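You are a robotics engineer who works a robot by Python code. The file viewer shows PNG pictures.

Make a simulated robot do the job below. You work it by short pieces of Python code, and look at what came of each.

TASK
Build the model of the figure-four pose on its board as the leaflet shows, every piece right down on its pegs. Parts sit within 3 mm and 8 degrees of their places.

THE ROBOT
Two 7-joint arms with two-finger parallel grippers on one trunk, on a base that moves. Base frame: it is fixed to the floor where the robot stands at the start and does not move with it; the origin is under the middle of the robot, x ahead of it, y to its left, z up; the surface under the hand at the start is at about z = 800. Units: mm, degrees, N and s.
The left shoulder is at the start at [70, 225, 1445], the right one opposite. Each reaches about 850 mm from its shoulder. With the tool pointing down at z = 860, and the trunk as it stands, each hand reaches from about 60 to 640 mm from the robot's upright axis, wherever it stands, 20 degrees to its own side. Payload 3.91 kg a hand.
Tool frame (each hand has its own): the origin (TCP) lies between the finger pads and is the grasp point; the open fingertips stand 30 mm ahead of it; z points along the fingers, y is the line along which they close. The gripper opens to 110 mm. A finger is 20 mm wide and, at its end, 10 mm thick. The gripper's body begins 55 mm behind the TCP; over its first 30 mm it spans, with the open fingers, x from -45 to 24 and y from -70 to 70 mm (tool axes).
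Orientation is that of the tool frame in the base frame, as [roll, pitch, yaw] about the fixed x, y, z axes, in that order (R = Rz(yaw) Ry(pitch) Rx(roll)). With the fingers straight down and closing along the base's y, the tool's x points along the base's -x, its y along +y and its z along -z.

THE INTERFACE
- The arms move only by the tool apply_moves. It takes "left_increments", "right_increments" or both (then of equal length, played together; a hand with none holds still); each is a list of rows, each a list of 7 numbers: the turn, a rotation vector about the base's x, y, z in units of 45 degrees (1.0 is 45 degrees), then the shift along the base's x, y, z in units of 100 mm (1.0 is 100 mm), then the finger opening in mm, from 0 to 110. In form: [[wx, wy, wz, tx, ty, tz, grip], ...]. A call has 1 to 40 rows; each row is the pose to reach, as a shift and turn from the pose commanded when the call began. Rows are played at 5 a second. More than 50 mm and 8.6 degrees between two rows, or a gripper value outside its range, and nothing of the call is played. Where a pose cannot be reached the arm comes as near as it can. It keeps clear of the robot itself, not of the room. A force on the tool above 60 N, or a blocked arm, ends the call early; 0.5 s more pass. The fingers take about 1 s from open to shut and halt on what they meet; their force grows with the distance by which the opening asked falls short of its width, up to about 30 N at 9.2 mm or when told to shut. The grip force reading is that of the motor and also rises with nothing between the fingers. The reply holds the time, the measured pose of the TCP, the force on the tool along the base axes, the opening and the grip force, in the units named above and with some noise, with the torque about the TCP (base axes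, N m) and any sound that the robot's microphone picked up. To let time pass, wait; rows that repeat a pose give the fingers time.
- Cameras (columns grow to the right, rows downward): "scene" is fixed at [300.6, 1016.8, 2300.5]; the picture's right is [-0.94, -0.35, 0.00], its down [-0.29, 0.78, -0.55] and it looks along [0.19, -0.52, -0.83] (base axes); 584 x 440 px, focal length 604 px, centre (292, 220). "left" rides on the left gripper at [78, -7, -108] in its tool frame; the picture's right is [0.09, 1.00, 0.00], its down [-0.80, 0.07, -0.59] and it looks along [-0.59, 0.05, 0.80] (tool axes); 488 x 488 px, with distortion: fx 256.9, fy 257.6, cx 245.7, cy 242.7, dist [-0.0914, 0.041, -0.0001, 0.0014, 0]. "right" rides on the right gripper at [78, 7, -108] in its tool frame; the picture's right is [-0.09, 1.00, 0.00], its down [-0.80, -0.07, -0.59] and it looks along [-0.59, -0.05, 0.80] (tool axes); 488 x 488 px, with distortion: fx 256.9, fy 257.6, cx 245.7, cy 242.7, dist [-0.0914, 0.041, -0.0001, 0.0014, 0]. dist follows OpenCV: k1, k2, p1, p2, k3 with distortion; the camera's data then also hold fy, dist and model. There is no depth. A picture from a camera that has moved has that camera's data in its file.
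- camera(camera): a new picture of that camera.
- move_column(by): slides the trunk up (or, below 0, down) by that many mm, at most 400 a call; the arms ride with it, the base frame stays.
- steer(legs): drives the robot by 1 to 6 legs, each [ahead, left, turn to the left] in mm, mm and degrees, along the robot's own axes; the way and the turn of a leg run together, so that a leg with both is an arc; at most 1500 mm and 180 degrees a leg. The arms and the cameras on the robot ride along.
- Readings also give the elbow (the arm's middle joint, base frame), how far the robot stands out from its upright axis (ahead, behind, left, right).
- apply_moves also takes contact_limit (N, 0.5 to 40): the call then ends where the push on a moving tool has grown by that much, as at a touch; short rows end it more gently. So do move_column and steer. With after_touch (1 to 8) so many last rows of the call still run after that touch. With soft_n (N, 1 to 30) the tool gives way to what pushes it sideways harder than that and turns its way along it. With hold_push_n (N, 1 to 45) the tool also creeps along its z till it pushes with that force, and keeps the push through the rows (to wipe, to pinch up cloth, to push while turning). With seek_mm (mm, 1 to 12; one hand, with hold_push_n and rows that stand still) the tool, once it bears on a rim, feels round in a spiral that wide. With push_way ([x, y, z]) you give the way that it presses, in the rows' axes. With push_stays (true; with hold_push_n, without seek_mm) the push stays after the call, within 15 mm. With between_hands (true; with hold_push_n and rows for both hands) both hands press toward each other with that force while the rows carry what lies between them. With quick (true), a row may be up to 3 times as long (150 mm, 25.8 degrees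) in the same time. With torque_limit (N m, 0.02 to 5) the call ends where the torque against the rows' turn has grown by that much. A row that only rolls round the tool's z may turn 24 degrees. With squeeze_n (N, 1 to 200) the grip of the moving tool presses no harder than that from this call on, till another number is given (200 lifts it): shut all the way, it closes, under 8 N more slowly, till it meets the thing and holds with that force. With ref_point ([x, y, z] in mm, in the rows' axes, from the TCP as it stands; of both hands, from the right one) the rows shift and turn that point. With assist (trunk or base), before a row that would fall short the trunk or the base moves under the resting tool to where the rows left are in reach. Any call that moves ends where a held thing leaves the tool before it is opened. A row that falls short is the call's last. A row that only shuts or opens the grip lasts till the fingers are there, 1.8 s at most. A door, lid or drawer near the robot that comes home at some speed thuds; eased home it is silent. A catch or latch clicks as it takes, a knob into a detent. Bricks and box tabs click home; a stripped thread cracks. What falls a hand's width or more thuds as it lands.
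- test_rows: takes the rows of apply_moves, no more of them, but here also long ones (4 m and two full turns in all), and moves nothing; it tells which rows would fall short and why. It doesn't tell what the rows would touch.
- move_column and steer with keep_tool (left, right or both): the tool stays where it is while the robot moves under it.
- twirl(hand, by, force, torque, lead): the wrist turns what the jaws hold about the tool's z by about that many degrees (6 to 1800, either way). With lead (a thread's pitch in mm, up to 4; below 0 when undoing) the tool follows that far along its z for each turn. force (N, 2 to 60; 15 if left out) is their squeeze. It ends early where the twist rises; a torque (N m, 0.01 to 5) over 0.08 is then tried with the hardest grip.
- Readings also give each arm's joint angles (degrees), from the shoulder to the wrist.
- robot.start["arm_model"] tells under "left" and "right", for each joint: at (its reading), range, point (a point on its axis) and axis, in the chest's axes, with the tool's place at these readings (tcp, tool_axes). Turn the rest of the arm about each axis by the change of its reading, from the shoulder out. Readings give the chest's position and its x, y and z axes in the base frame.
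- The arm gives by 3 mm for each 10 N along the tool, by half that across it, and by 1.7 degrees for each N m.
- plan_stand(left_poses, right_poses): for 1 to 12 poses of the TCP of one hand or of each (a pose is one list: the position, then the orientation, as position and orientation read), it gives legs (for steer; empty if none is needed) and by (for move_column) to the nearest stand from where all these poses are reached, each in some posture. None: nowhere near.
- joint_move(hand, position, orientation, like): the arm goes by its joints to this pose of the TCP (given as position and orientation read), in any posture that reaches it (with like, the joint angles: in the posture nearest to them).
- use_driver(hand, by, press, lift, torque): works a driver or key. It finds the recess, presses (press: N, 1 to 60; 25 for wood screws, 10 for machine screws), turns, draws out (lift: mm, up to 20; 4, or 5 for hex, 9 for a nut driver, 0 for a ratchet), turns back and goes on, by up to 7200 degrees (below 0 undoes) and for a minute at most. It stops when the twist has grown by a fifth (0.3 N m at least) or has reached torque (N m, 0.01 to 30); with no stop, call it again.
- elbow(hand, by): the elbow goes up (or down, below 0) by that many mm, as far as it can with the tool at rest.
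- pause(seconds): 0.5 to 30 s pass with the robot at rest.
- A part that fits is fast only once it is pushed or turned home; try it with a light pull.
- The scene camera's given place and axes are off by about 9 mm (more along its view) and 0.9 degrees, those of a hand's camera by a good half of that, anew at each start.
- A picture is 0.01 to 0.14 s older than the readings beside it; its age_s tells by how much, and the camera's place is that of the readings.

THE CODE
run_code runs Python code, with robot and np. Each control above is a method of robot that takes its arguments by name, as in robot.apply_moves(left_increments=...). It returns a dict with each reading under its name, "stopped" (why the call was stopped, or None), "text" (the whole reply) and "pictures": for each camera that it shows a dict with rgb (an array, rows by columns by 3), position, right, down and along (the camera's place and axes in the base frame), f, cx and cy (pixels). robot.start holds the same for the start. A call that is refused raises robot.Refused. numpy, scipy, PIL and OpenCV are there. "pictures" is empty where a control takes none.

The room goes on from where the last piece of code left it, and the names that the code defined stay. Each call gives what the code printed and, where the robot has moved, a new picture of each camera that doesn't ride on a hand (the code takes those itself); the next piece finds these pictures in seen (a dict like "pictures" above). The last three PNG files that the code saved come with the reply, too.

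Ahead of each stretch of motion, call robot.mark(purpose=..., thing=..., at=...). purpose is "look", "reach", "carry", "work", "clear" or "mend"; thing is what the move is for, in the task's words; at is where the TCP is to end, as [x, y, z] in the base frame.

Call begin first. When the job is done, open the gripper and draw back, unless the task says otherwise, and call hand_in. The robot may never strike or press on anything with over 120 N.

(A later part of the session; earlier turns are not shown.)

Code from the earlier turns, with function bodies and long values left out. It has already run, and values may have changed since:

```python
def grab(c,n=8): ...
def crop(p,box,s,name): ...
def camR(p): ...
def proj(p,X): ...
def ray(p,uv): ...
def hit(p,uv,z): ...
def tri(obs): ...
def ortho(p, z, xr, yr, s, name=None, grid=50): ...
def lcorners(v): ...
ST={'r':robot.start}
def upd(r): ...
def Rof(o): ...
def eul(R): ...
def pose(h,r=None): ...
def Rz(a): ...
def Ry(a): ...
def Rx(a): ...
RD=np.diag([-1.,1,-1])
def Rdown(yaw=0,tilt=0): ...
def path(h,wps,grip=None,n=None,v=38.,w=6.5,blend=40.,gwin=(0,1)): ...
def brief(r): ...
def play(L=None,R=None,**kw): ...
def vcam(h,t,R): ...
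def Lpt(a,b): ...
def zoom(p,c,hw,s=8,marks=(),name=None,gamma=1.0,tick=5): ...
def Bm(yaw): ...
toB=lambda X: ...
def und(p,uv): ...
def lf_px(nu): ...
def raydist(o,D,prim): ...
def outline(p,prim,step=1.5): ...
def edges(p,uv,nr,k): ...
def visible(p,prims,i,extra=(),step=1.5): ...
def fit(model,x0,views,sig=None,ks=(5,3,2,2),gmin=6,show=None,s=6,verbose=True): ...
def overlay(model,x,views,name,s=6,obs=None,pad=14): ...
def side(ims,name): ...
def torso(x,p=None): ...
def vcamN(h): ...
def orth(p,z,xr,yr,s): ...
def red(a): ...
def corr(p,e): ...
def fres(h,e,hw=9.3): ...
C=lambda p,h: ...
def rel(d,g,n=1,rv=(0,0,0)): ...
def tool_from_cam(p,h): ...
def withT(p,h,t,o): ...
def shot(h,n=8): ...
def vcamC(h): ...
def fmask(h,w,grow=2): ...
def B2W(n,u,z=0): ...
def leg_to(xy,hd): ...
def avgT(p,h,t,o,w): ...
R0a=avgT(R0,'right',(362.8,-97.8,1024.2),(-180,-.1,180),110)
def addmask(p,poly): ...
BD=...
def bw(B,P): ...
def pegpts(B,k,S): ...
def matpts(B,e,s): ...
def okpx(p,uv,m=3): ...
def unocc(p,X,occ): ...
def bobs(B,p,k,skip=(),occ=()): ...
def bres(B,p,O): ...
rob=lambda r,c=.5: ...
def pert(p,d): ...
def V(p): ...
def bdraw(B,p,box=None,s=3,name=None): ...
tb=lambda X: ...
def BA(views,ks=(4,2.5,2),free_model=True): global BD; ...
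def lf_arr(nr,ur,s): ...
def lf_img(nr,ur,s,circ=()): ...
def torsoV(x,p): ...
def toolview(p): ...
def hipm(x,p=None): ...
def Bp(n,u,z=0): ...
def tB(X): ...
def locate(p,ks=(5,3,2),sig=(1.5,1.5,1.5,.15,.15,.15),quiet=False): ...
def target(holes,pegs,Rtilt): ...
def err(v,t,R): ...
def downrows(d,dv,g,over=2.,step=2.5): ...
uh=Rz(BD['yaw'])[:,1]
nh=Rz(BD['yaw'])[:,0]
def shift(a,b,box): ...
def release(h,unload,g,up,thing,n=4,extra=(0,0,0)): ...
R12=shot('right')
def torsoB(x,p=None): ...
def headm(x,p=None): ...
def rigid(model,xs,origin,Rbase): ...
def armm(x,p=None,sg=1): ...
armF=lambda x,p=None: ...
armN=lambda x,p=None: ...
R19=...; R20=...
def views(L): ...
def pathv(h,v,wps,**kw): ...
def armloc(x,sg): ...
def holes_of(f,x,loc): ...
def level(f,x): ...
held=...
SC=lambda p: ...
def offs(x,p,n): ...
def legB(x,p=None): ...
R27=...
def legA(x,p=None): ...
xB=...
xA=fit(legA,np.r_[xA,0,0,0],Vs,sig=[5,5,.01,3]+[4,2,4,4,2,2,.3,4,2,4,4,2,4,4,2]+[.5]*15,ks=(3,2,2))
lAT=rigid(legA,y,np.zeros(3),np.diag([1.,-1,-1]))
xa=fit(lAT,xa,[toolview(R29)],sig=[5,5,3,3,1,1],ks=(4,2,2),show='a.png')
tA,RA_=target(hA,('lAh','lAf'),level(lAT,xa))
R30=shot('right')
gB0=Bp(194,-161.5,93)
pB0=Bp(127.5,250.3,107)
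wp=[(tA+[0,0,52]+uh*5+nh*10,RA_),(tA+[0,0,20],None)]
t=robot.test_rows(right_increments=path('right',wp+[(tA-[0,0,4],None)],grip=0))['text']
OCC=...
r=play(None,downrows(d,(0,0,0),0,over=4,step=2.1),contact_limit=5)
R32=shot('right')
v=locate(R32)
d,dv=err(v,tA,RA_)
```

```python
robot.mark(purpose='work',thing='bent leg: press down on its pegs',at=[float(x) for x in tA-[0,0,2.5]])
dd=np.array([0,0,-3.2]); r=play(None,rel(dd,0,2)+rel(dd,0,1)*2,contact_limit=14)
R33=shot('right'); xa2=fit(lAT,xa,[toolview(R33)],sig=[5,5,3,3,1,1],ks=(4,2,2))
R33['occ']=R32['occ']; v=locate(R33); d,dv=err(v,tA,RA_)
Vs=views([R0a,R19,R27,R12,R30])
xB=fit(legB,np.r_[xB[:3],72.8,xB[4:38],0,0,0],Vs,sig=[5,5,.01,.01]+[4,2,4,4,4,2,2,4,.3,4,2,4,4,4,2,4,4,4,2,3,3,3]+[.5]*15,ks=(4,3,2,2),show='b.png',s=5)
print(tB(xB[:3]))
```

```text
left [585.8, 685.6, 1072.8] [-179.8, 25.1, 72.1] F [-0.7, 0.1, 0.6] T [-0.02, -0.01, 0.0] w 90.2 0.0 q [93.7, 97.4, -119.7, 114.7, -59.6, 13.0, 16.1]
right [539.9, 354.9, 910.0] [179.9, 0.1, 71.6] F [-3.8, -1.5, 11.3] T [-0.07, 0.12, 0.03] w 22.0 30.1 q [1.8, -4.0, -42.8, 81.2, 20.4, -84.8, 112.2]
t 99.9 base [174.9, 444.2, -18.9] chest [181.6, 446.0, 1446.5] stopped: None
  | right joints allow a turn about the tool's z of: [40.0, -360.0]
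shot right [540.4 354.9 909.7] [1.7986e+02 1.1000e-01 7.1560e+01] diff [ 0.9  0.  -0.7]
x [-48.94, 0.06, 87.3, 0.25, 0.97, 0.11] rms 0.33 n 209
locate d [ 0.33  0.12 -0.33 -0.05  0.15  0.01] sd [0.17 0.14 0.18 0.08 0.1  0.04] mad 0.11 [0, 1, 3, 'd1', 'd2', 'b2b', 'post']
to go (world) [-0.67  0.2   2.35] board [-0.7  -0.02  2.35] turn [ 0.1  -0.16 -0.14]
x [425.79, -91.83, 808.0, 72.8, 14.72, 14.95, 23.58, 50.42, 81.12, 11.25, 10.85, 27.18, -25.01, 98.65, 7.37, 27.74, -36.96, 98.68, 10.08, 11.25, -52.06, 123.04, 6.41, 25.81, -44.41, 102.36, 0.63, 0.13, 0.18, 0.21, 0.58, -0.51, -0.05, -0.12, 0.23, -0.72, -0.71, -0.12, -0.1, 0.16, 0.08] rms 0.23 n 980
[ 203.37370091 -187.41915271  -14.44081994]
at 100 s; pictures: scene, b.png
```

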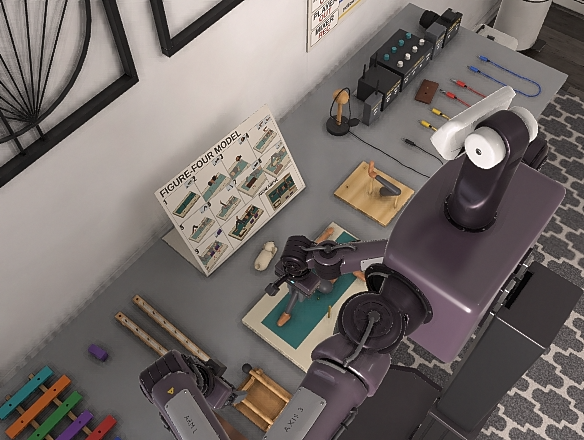

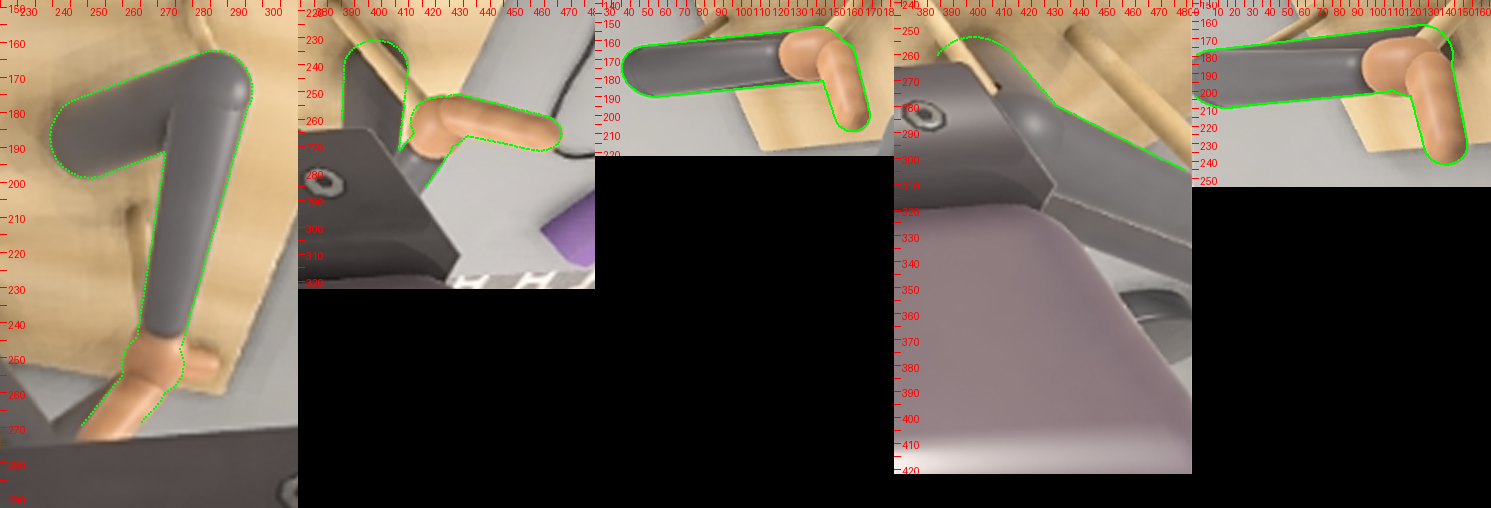

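```python
r=release('right',3.3,46,68,'bent leg')
R34=shot('right'); L15=shot('left'); zoom(R34,(244,150),(244,150),3,name='c.png',tick=10)
gB=np.array([xB[0],xB[1],0])+Rz(xB[3])@np.array([25.4,11.4,0]); RB=Rdown(xB[3]+90)
wp=[(gB+[0,0,985]+uh*90,Rdown(xB[3]+90+15)),(gB+[0,0,978],RB)]
Rr=path('right',wp,grip=42)
t=robot.test_rows(right_increments=path('right',wp+[(gB+[0,0,912],None)],grip=42))['text']; print(t)
if 'every row' in t:
    robot.mark(purpose='reach',thing='crossed leg',at=[float(gB[0]),float(gB[1]),915.])
    r=play(None,Rr); R35=shot('right'); zoom(R35,(244,150),(244,150),3,name='a.png',tick=10)
    L16=shot('left'); zoom(L16,(250,230),(80,65),7,name='b.png',tick=10)
```

```text
left [587.1, 685.1, 1073.6] [-179.7, 25.1, 72.1] F [0.9, -0.3, -0.5] T [-0.01, 0.01, -0.02] w 90.2 0.0 q [93.7, 97.6, -119.6, 114.8, -59.7, 12.9, 16.1]
right [538.4, 356.1, 976.6] [179.9, 0.2, 71.6] F [-0.6, 0.3, -0.7] T [0.03, 0.0, 0.02] w 46.0 0.1 q [4.0, -0.4, -47.2, 92.9, 23.4, -96.3, 113.5]
t 101.9 base [174.9, 444.3, -18.8] chest [183.1, 446.3, 1447.5] stopped: None
  | right joints allow a turn about the tool's z of: [100.0, -130.0]
shot right [539.1 355.6 977.4] [179.9    0.23  71.56] diff [ 1.3 -1.1  1.6]
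shot left [ 586.   685.2 1073.9] [-179.69   25.08   72.1 ] diff [-2.1  0.1  0.6]
every row is in reach
left [587.0, 685.0, 1073.6] [-179.7, 25.1, 72.1] F [-0.6, 0.2, -1.1] T [0.0, 0.02, -0.02] w 90.2 0.0 q [93.7, 97.7, -119.7, 114.6, -59.7, 13.1, 15.8]
right [423.8, -64.1, 977.3] [-179.8, -0.1, -17.1] F [-0.5, 0.0, -0.6] T [0.03, 0.0, 0.03] w 41.9 0.0 q [-1.1, 4.9, 17.0, 95.4, 44.0, -97.8, 117.6]
t 105.5 base [174.9, 444.3, -18.8] chest [182.4, 443.8, 1446.6] stopped: None
  | right joints allow a turn about the tool's z of: [80.0, -140.0]
shot right [423.8 -63.8 977.2] [-1.7975e+02 -1.4000e-01 -1.7130e+01] diff [-0.1  0.6 -0.3]
shot left [ 585.9  685.  1073.9] [-179.7    25.07   72.1 ] diff [-2.1  0.1  0.7]
at 106 s; pictures: scene, c.png, a.png, b.png
```

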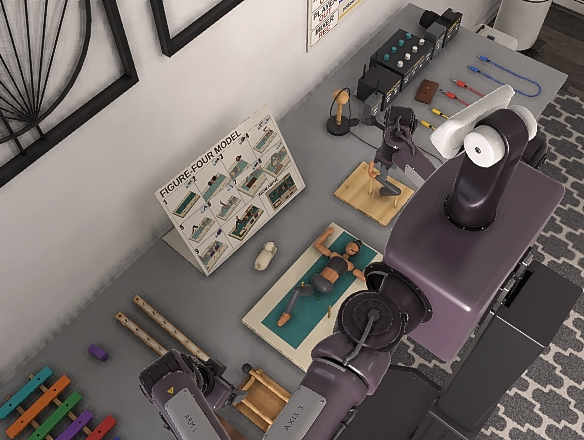

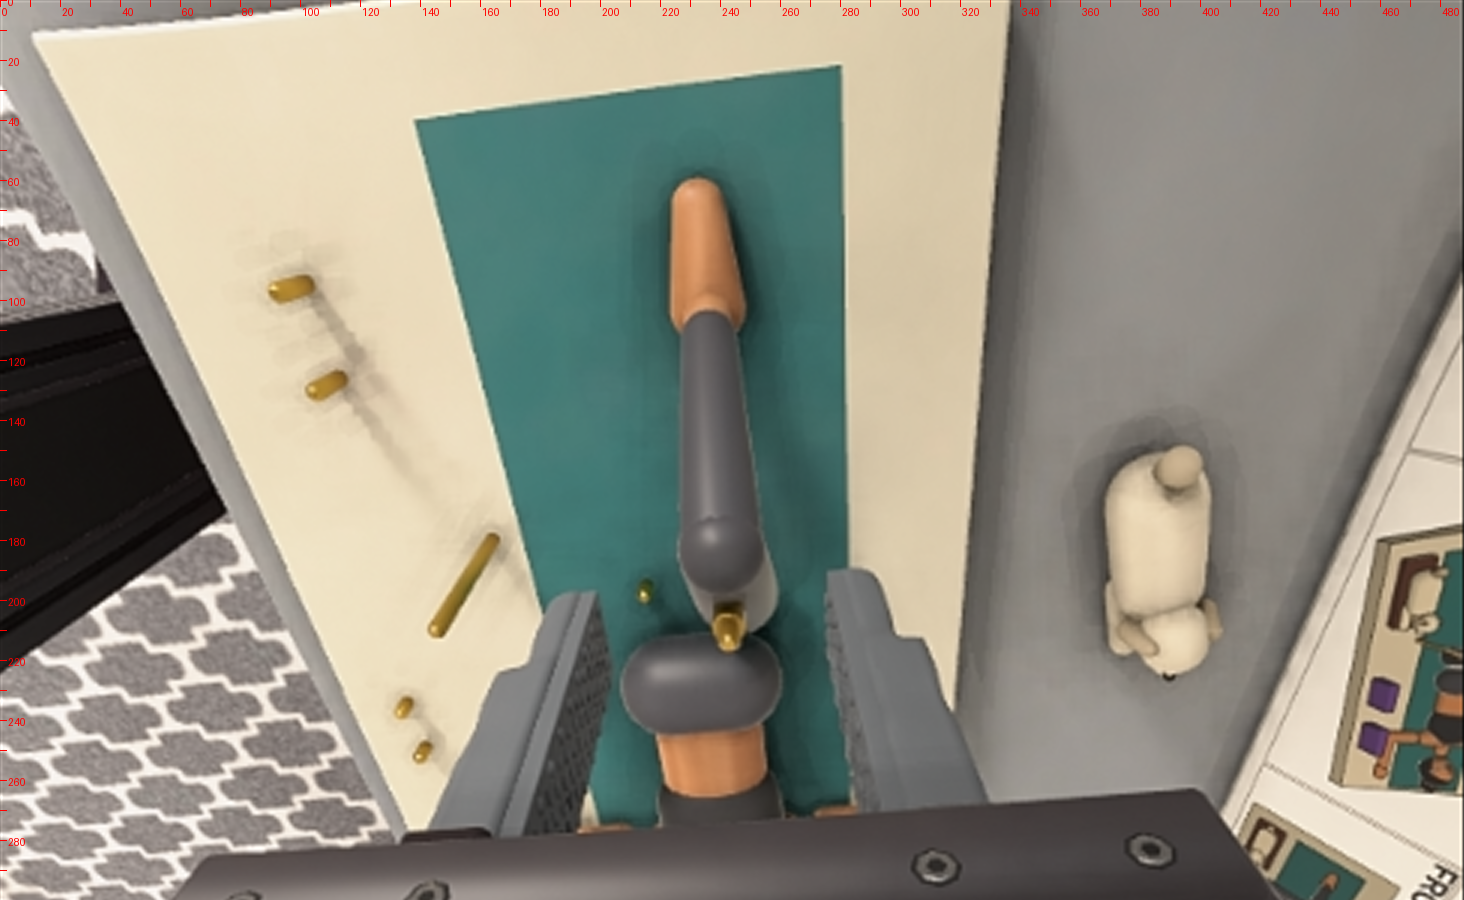

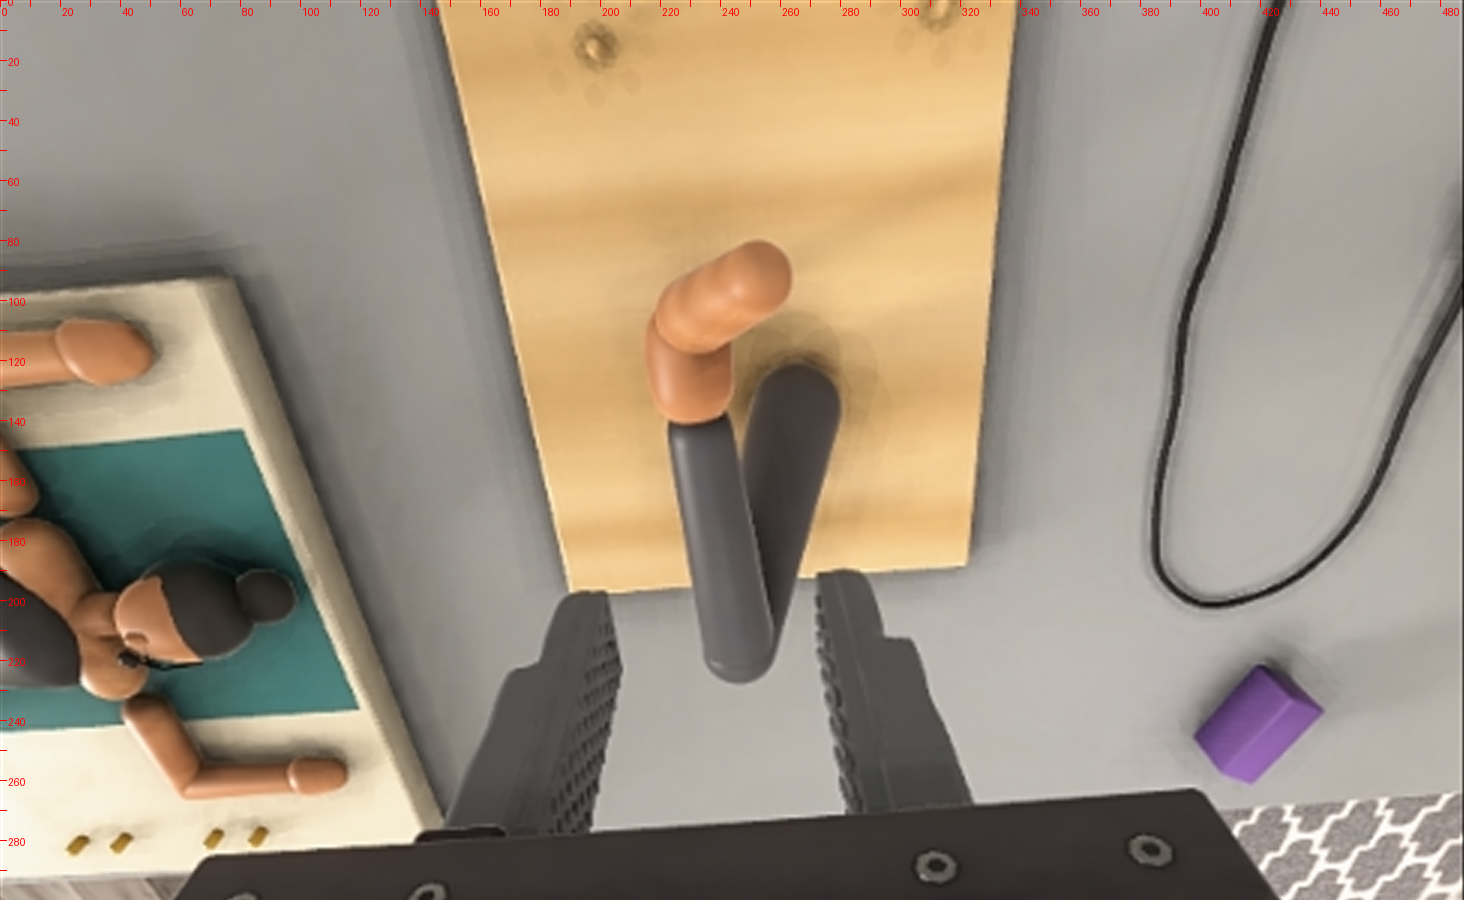

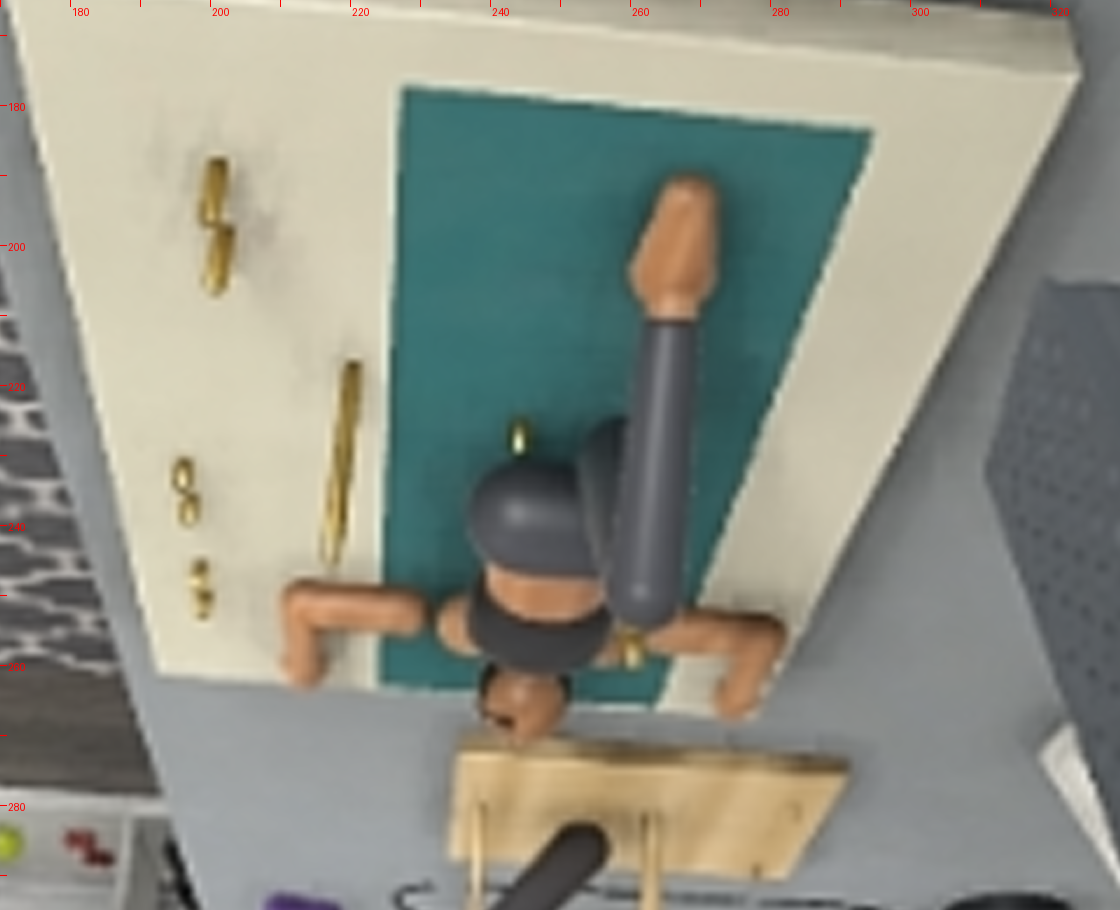

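```python
R35['occ']=OCC; locate(R35)
def legB(x,p=None):
    X,Y,Z,yaw=x[:4]; off=offs(x,p,32)
    T=lambda q:np.array([X,Y,Z])+Rz(yaw)@np.array(q,float)+off
    zh,rh=x[4:6]; K=x[6:9]; rk,rk2=x[9:11]; A=x[11:14]; ra=x[14]; He=x[15:18]; rhe=x[18]; To=x[19:22]; rt=x[22]; F=x[23:26]
    pr=[(T([0,0,zh]),rh,T(K),rk),(T(K),rk2,T(A),ra),(T(He),rhe,T(He+[0,4,-1]),rhe),(T(F),7.5,T(To),rt)]; ex=[]
    if len(x)>26:
        for a,b,r,top in ((*x[26:29],72),(*x[29:32],84)):
            pr.append((T([a,b,4]),r,T([a,b,top]),r)); ex+=[(T([a,b,3]),r+3,T([a,b,3.1]),r+3)]
    return pr,ex
Vs=views([R0a,R19,R27,R12,R30,R35,R20])
x0=np.r_[xB[:26],24.3,54.1,2.7,29,-33.8,4.2,np.zeros(21)]; x0[16]-=2
xB=fit(legB,x0,Vs,sig=[5,5,.01,.01]+[4,2,4,4,4,2,2,4,.3,4,2,4,4,4,2,4,4,4,2,3,3,3]+[3,3,1]*2+[.6]*21,ks=(4,3,2,2))
overlay(legB,xB,[Vs[0],Vs[5],Vs[3]],'a.png',5); overlay(legB,xB,[Vs[2],Vs[4],Vs[6]],'b.png',5)
print(tB(xB[:3]))
# leg A on the board and its pin
yA=xA[:19].copy(); yA[:4]=0; lAB=rigid(legA,yA,np.zeros(3),Rz(BD['yaw']+90))
xAB=np.r_[Bp(172.2,223.8,-2.35),0,0,0]; OCA=[q for L in lAB(xAB) for q in L]
for p in (R34,L16): p['occ']=OCC+OCA; locate(p)
xAB=fit(lAB,xAB,[V(R34),V(L16)],sig=[3,3,3,2,2,2],ks=(3,2,2)); print('leg A',tB(xAB[:3]),xAB[3:])
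side([zoom(R34,(242,205),(18,18),20,gamma=.7),zoom(R27,(240,202),(18,18),20,gamma=.7)],'c.png')
```

```text
locate d [ 0.75 -1.66  0.35 -0.02  0.02  0.01] sd [0.49 0.39 0.76 0.11 0.13 0.07] mad 0.08 [0, 1, 2, 'b2a', 'b2b']
x [425.95, -91.97, 808.0, 72.8, 13.98, 14.98, 23.65, 50.42, 80.82, 11.23, 10.82, 27.34, -25.02, 98.35, 7.41, 27.49, -38.08, 98.75, 9.55, 11.48, -52.09, 122.91, 6.42, 25.71, -44.45, 102.36, 24.66, 52.7, 2.1, 27.37, -33.65, 4.49, 0.61, 0.18, 0.22, 0.04, 0.43, -0.28, -0.19, -0.06, 0.51, -0.58, -0.81, 0.03, -0.33, 0.14, 0.24, 0.31, -0.3, -0.34, 0.15, 0.42, -0.53] rms 0.24 n 1576
[ 203.56466731 -187.50282696  -14.44085673]
locate d [ 1.25  0.45 -0.85 -0.03 -0.01  0.02] sd [0.33 0.29 0.26 0.1  0.12 0.05] mad 0.13 [0, 1, 3, 'lBh', 'd1', 'd2', 'b2b', 'post']
locate d [ 1.24  1.69 -0.89 -0.06 -0.08  0.12] sd [0.61 0.5  0.72 0.08 0.1  0.06] mad 0.12 [0, 1, 2, 3, 'd1', 'd2', 'b1a', 'b1b', 'b2a', 'b2b', 'post']
x [525.09, 308.49, 823.11, -0.05, 1.24, 0.35] rms 0.33 n 316
leg A [172.50951661 223.88031311   0.66960737] [-0.04731441  1.24259131  0.35455846]
at 106 s; pictures: a.png, b.png, c.png
```

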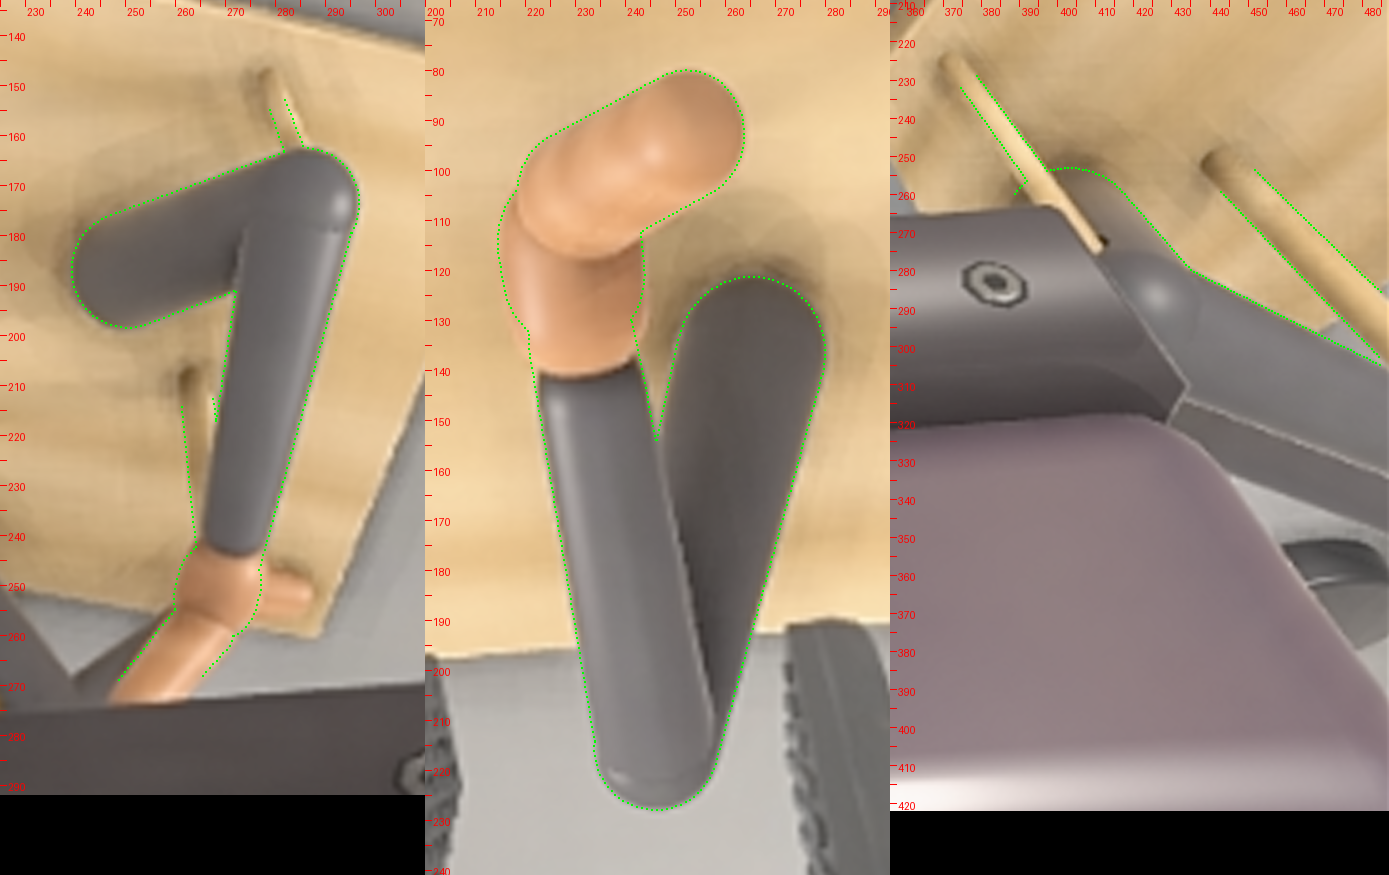

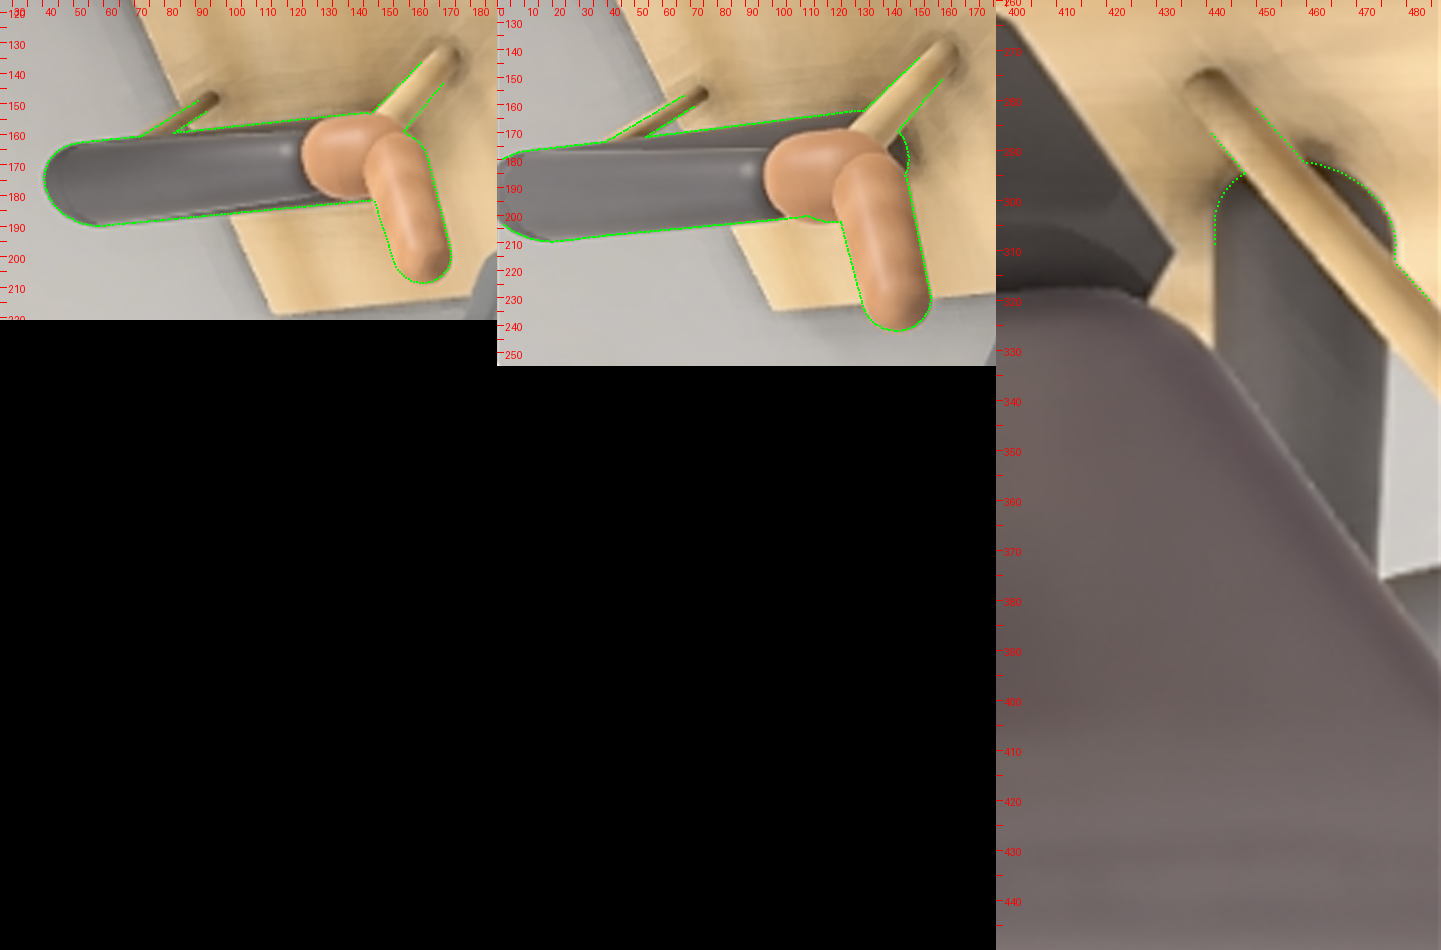

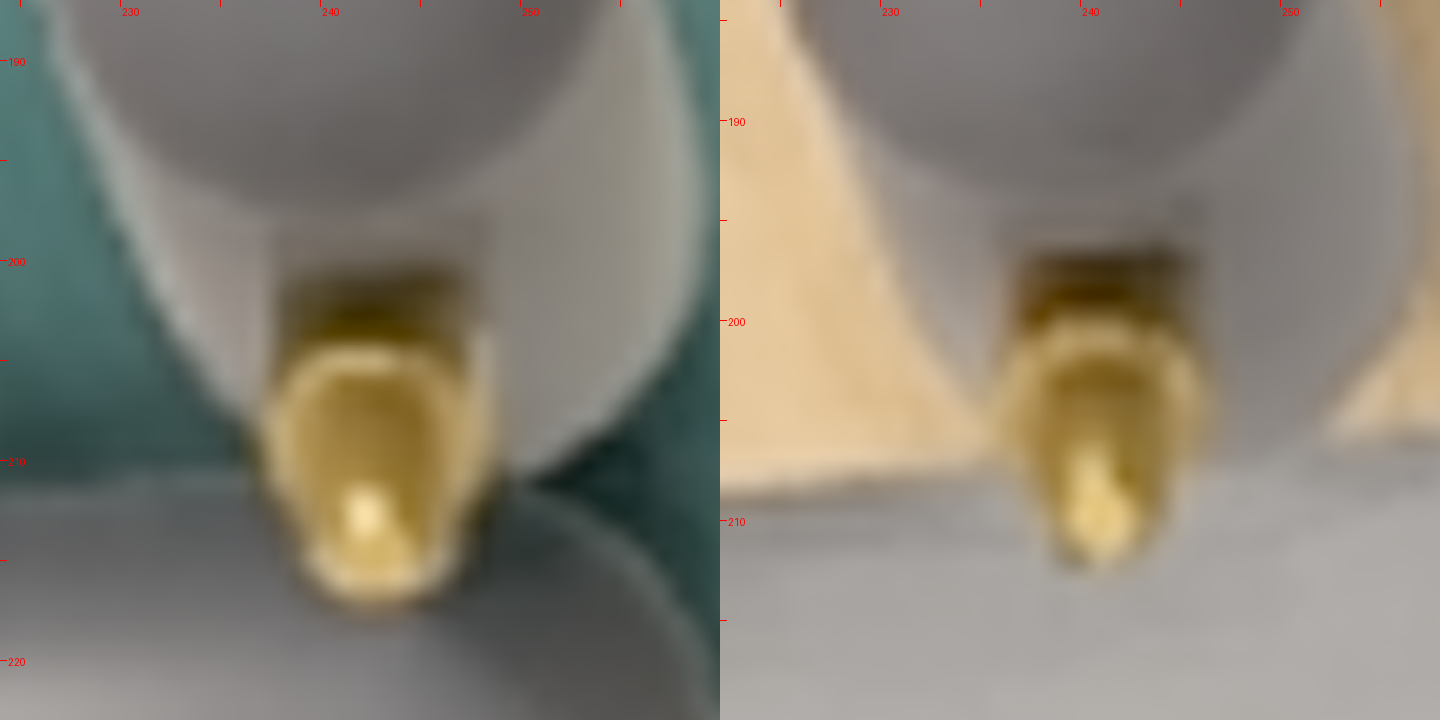

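```python
zoom(R32,(242,262),(16,16),20,gamma=.7,name='b.png')
X,e=tri([(V(R34),(242.8,209)),(V(R32),(241.5,264.8))]); print('pin collar',tB(X),e)
X,e=tri([(V(R34),(242.7,214.6)),(V(L16),(260.3,258.8))]); print('pin tip',tB(X),e)
o=xB[32+15:32+18]
gB=np.array([xB[0]+o[0],xB[1]+o[1],0])+Rz(xB[3])@np.array([25.55,11.4,0]); RB=Rdown(xB[3]+90+2.8)
# the shin runs 2.8 degrees off the rack's axis
sh=Rz(xB[3])@(xB[6:9]-xB[11:14]); print('shin heading',np.degrees(np.arctan2(sh[1],sh[0])),xB[3]+90+2.8)
robot.mark(purpose='reach',thing='crossed leg',at=[float(gB[0]),float(gB[1]),915.])
r=play(None,pathv('right',V(R35),[(gB+[0,0,950],RB),(gB+[0,0,915],None)],grip=32,n=8,blend=10,gwin=(0,.4)))
R36=shot('right')
yB=xB[:26].copy(); yB[:4]=0; lBT=rigid(legB,yB,np.zeros(3),RD@Rz(-90))
v=V(R36); xb0=np.r_[v['R'].T@(np.array([xB[0]+o[0],xB[1]+o[1],808])-v['t']),-2.8,0,0]; print(xb0)
xb=fit(lBT,xb0,[toolview(R36)],sig=[5,5,3,3,.3,.3],ks=(4,2,2),show='a.png')
```

```text
pin collar [172.71468817 251.56307717  87.00465867] [array([-0.1, -0. ]), array([0.1, 0. ])]
pin tip [172.23936037 249.15218038  91.76632505] [array([-0.3,  0.1]), array([ 0.1, -0. ])]
shin heading 165.60020890423957 165.599933683516
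left [586.9, 685.1, 1073.6] [-179.7, 25.1, 72.1] F [-0.6, -0.1, -0.1] T [0.04, -0.02, -0.01] w 90.2 0.1 q [93.7, 97.7, -119.7, 114.7, -59.7, 13.1, 15.8]
right [421.8, -64.5, 914.7] [179.8, 0.3, -14.5] F [-0.3, 0.0, 0.3] T [-0.01, 0.01, 0.0] w 32.0 0.0 q [2.1, -1.9, 23.7, 85.5, 40.3, -85.7, 111.7]
t 107.7 base [174.9, 444.3, -18.8] chest [182.3, 444.1, 1446.6] stopped: None
  | right joints allow a turn about the tool's z of: [110.0, -360.0]
shot right [421.7 -64.5 915.1] [179.75   0.29 -14.47] diff [-0.1  0.   0.8]
[ 11.86076429  25.30292666 107.17281294  -2.8          0.
   0.        ]
x [10.9, 24.86, 108.59, -2.88, -0.25, -0.24] rms 0.31 n 337
at 108 s; pictures: scene, b.png, a.png
```

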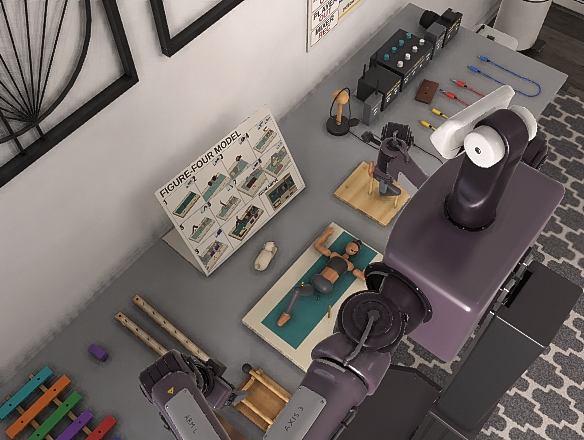

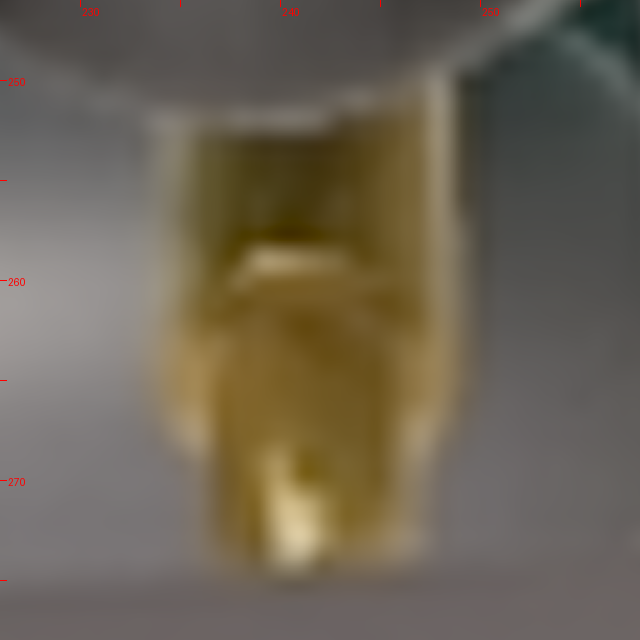

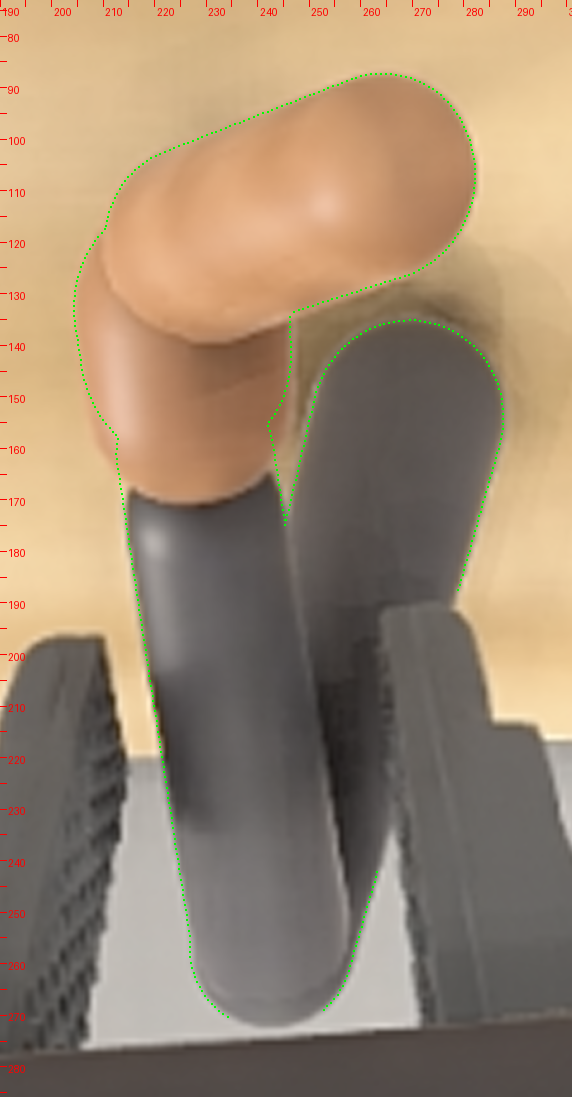

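```python
Vs=views([R0a,R19,R27,R12,R30,R35,R20,R36])
xB=fit(legB,np.r_[xB,0,0,0],Vs,sig=[5,5,.01,.01]+[4,2,4,4,4,2,2,4,.3,4,2,4,4,4,2,4,4,4,2,3,3,3]+[3,3,1]*2+[.6]*24,ks=(3,2,2))
yB=xB[:26].copy(); yB[:4]=0; lBT=rigid(legB,yB,np.zeros(3),RD@Rz(-90))
xb=fit(lBT,xb,[toolview(R36)],sig=[5,5,3,3,.3,.3],ks=(3,2,2))
a,_,b,_=lBT(xb)[0][1]; f=a[0]/(a[0]-b[0]); c=a+(b-a)*f; print('shin at the fingers',c.round(2),'skew',np.degrees(np.arctan2((b-a)[1],(b-a)[0])).round(2))
d=R36['R']@np.array([0,c[1],0]); d[2]=0
r=play(None,rel(d,0,1),squeeze_n=30)
R37=shot('right'); xb=fit(lBT,xb,[toolview(R37)],sig=[5,5,3,3,1,1],ks=(3,2,2),show='a.png')
```

```text
x [425.97, -91.87, 808.0, 72.8, 13.99, 14.97, 23.57, 50.48, 80.49, 11.21, 10.85, 27.3, -25.02, 98.29, 7.38, 27.09, -37.84, 98.11, 9.81, 11.4, -52.03, 122.66, 6.44, 25.47, -44.51, 102.35, 24.61, 52.43, 2.05, 27.38, -33.76, 4.5, 0.73, 0.16, 0.3, 0.02, 0.42, -0.2, -0.11, -0.08, 0.88, -0.64, -0.94, 0.06, -0.32, 0.09, 0.43, 0.35, -0.35, -0.21, 0.28, 0.46, -0.72, -0.3, 0.25, -0.68] rms 0.24 n 1904
x [11.11, 24.76, 108.15, -2.8, -0.28, -0.3] rms 0.29 n 337
shin at the fingers [ 0.   -0.86 18.5 ] skew 0.03
left [587.0, 685.1, 1073.6] [-179.7, 25.1, 72.1] F [-0.7, 1.2, 0.1] T [0.01, -0.03, -0.02] w 90.2 0.1 q [93.7, 97.7, -119.7, 114.6, -59.7, 13.1, 15.8]
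right [422.3, -63.5, 916.5] [-180.0, -0.1, -14.4] F [0.3, 0.6, -0.2] T [0.01, -0.01, 0.0] w 17.8 29.9 q [2.1, -2.4, 24.2, 85.9, 40.2, -85.6, 111.3]
t 108.7 base [174.9, 444.3, -18.8] chest [182.4, 444.0, 1446.6] stopped: None
  | right joints allow a turn about the tool's z of: [110.0, -360.0]
shot right [422.2 -63.6 916.6] [ 1.800e+02 -9.000e-02 -1.441e+01] diff [-0.2 -0.2  0.3]
x [10.45, 25.82, 108.37, -2.67, -0.07, 0.06] rms 0.3 n 290
at 109 s; pictures: scene, a.png
```

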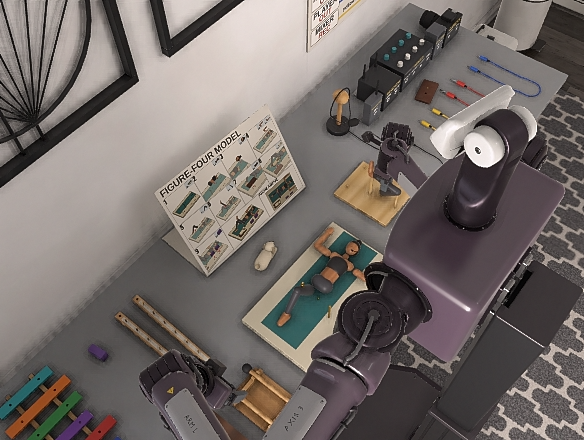

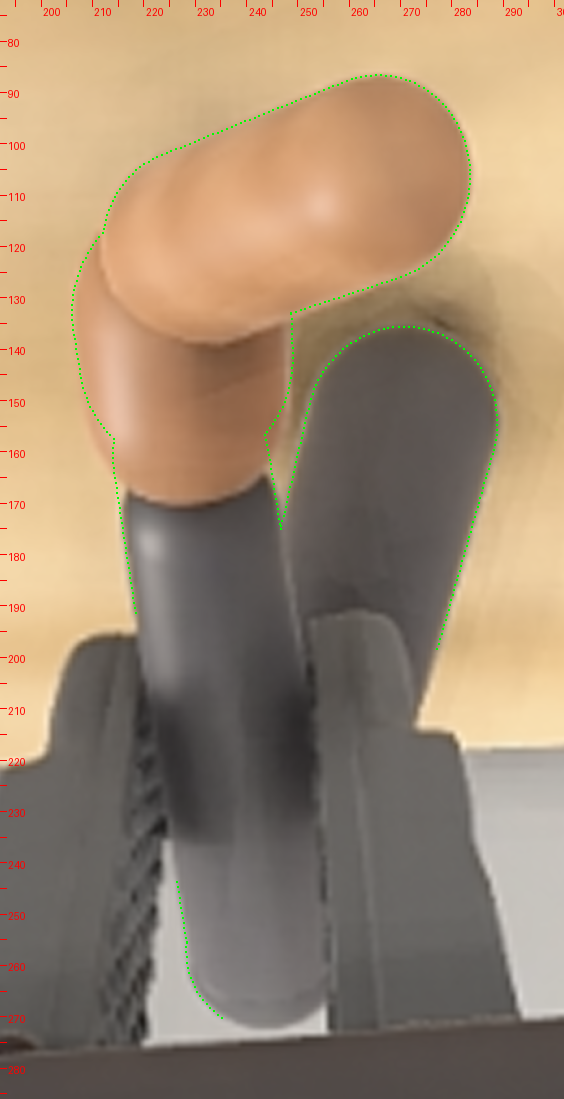

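```python
BD['peg']['pin']=np.array([172.35,251.4])
def target3(holes,pegs,Rtilt,dz=0):
    H=np.array(holes,float)@Rtilt.T; Pg=np.array([Bp(*BD['peg'][k]) for k in pegs]); Hc=(H-H.mean(0))[:,:2]; Pc=(Pg-Pg.mean(0))[:,:2]
    a=np.degrees(np.arctan2((Hc[:,0]*Pc[:,1]-Hc[:,1]*Pc[:,0]).sum(),(Hc*Pc).sum())); R=Rz(a)@Rtilt
    t=Pg.mean(0)-R@np.array(holes,float).mean(0); print('misfit',(np.array(holes)@R.T+t-Pg).round(1).tolist()); return t+[0,0,dz],R
LB=[(0,0,0),(24.45,53.6,0),(27.4,-33.8,0)]
tL,RL_=target3(holes_of(lBT,xb,LB),('lBh','post','pin'),level(lBT,xb),-2.35); print(tB(tL),eul(RL_))
p0,_=pose('right')
up=[[0,0,0,0,0,z/100,0] for z in (2,6,11,18,28,42)]
wp=[(p0+[0,0,78],None),(tL+[0,0,66]-uh*30,RL_),(tL+[0,0,45],None),(tL+[0,0,20],None)]
t=robot.test_rows(right_increments=path('right',wp+[(tL-[0,0,5],None)],grip=0,blend=20))['text']; print(t)
if 'every row' in t:
    robot.mark(purpose='carry',thing='crossed leg',at=[float(x) for x in tL])
    r=play(None,up)
    R38=shot('right'); xb2=fit(lBT,xb,[toolview(R38)],sig=[5,5,3,3,1,1],ks=(3,2,2))
    if abs(r['right_force'][2])<4 and r['right_gripper_width']>15:
        r=play(None,path('right',wp,grip=0,blend=20,v=32))
        R39=shot('right'); L17=shot('left'); xb2=fit(lBT,xb,[toolview(R39)],sig=[5,5,3,3,1,1],ks=(3,2,2),show='b.png')
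        OCA=[q for L in lAB(np.r_[Bp(172.2,223.8,-2.35),0,0,0]) for q in L]
        R39['occ']=OCC+OCA+held(lBT,xb,R39); v=locate(R39); d,dv=err(v,tL,RL_)
        bdraw(BD,v,name='a.png'); zoom(L17,(250,230),(80,65),7,name='c.png',tick=10)
```

```text
misfit [[-0.1, 0.0, 0.0], [0.3, -0.1, 0.0], [-0.3, 0.1, 0.0]]
[126.5064231  249.3115301  105.97998713] [ 1.79926857e+02 -5.62918021e-02 -1.53845574e+01]
every row is in reach
left [586.9, 684.9, 1073.7] [-179.7, 25.1, 72.1] F [-0.3, 0.3, -0.6] T [-0.03, -0.01, 0.02] w 90.2 0.1 q [93.7, 97.6, -119.7, 114.6, -59.7, 13.1, 15.8]
right [422.3, -61.6, 957.7] [-180.0, -0.1, -14.4] F [-0.2, -1.0, -0.2] T [0.02, 0.0, 0.02] w 17.8 29.3 q [-0.7, 2.5, 18.5, 93.0, 43.7, -94.0, 113.5]
t 110.4 base [174.9, 444.3, -18.8] chest [182.2, 443.8, 1446.6] stopped: None
  | right joints allow a turn about the tool's z of: [90.0, -360.0]
shot right [422.  -62.1 958. ] [-1.7997e+02 -9.0000e-02 -1.4410e+01] diff [-0.6 -1.   0.6]
x [10.88, 25.81, 108.32, -2.65, -0.08, -0.14] rms 0.27 n 284
left [587.0, 684.9, 1073.6] [-179.7, 25.1, 72.1] F [-0.2, -0.7, 0.4] T [-0.01, 0.02, -0.01] w 90.2 0.1 q [93.7, 97.5, -119.7, 114.8, -59.6, 12.9, 16.1]
right [488.5, 344.4, 947.4] [179.8, 0.0, -15.5] F [0.2, 0.0, 0.6] T [0.02, 0.01, -0.02] w 17.9 30.6 q [2.6, 2.0, -57.3, 91.5, 69.1, -93.3, 164.9]
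t 114.4 base [174.9, 444.3, -18.8] chest [183.6, 444.8, 1447.8] stopped: None
  | right joints allow a turn about the tool's z of: [10.0, -360.0]
shot right [488.7 345.  947.6] [ 1.7981e+02 -1.0000e-02 -1.5540e+01] diff [0.4 1.2 0.5]
shot left [ 585.9  684.9 1073.9] [-179.69   25.07   72.11] diff [-2.1  0.1  0.7]
x [11.35, 26.03, 106.23, -2.57, -0.04, -0.16] rms 0.29 n 281
locate d [ 0.82 -0.86  0.83 -0.11  0.05 -0.01] sd [0.26 0.24 0.14 0.08 0.11 0.03] mad 0.09 [0, 1, 2, 3, 'd2', 'b1a', 'b1b', 'b2a']
to go (world) [ -0.16   2.91 -20.03] board [ -1.07   2.71 -20.03] turn [ 0.22 -0.13  0.17]
at 114 s; pictures: scene, b.png, a.png, c.png
```

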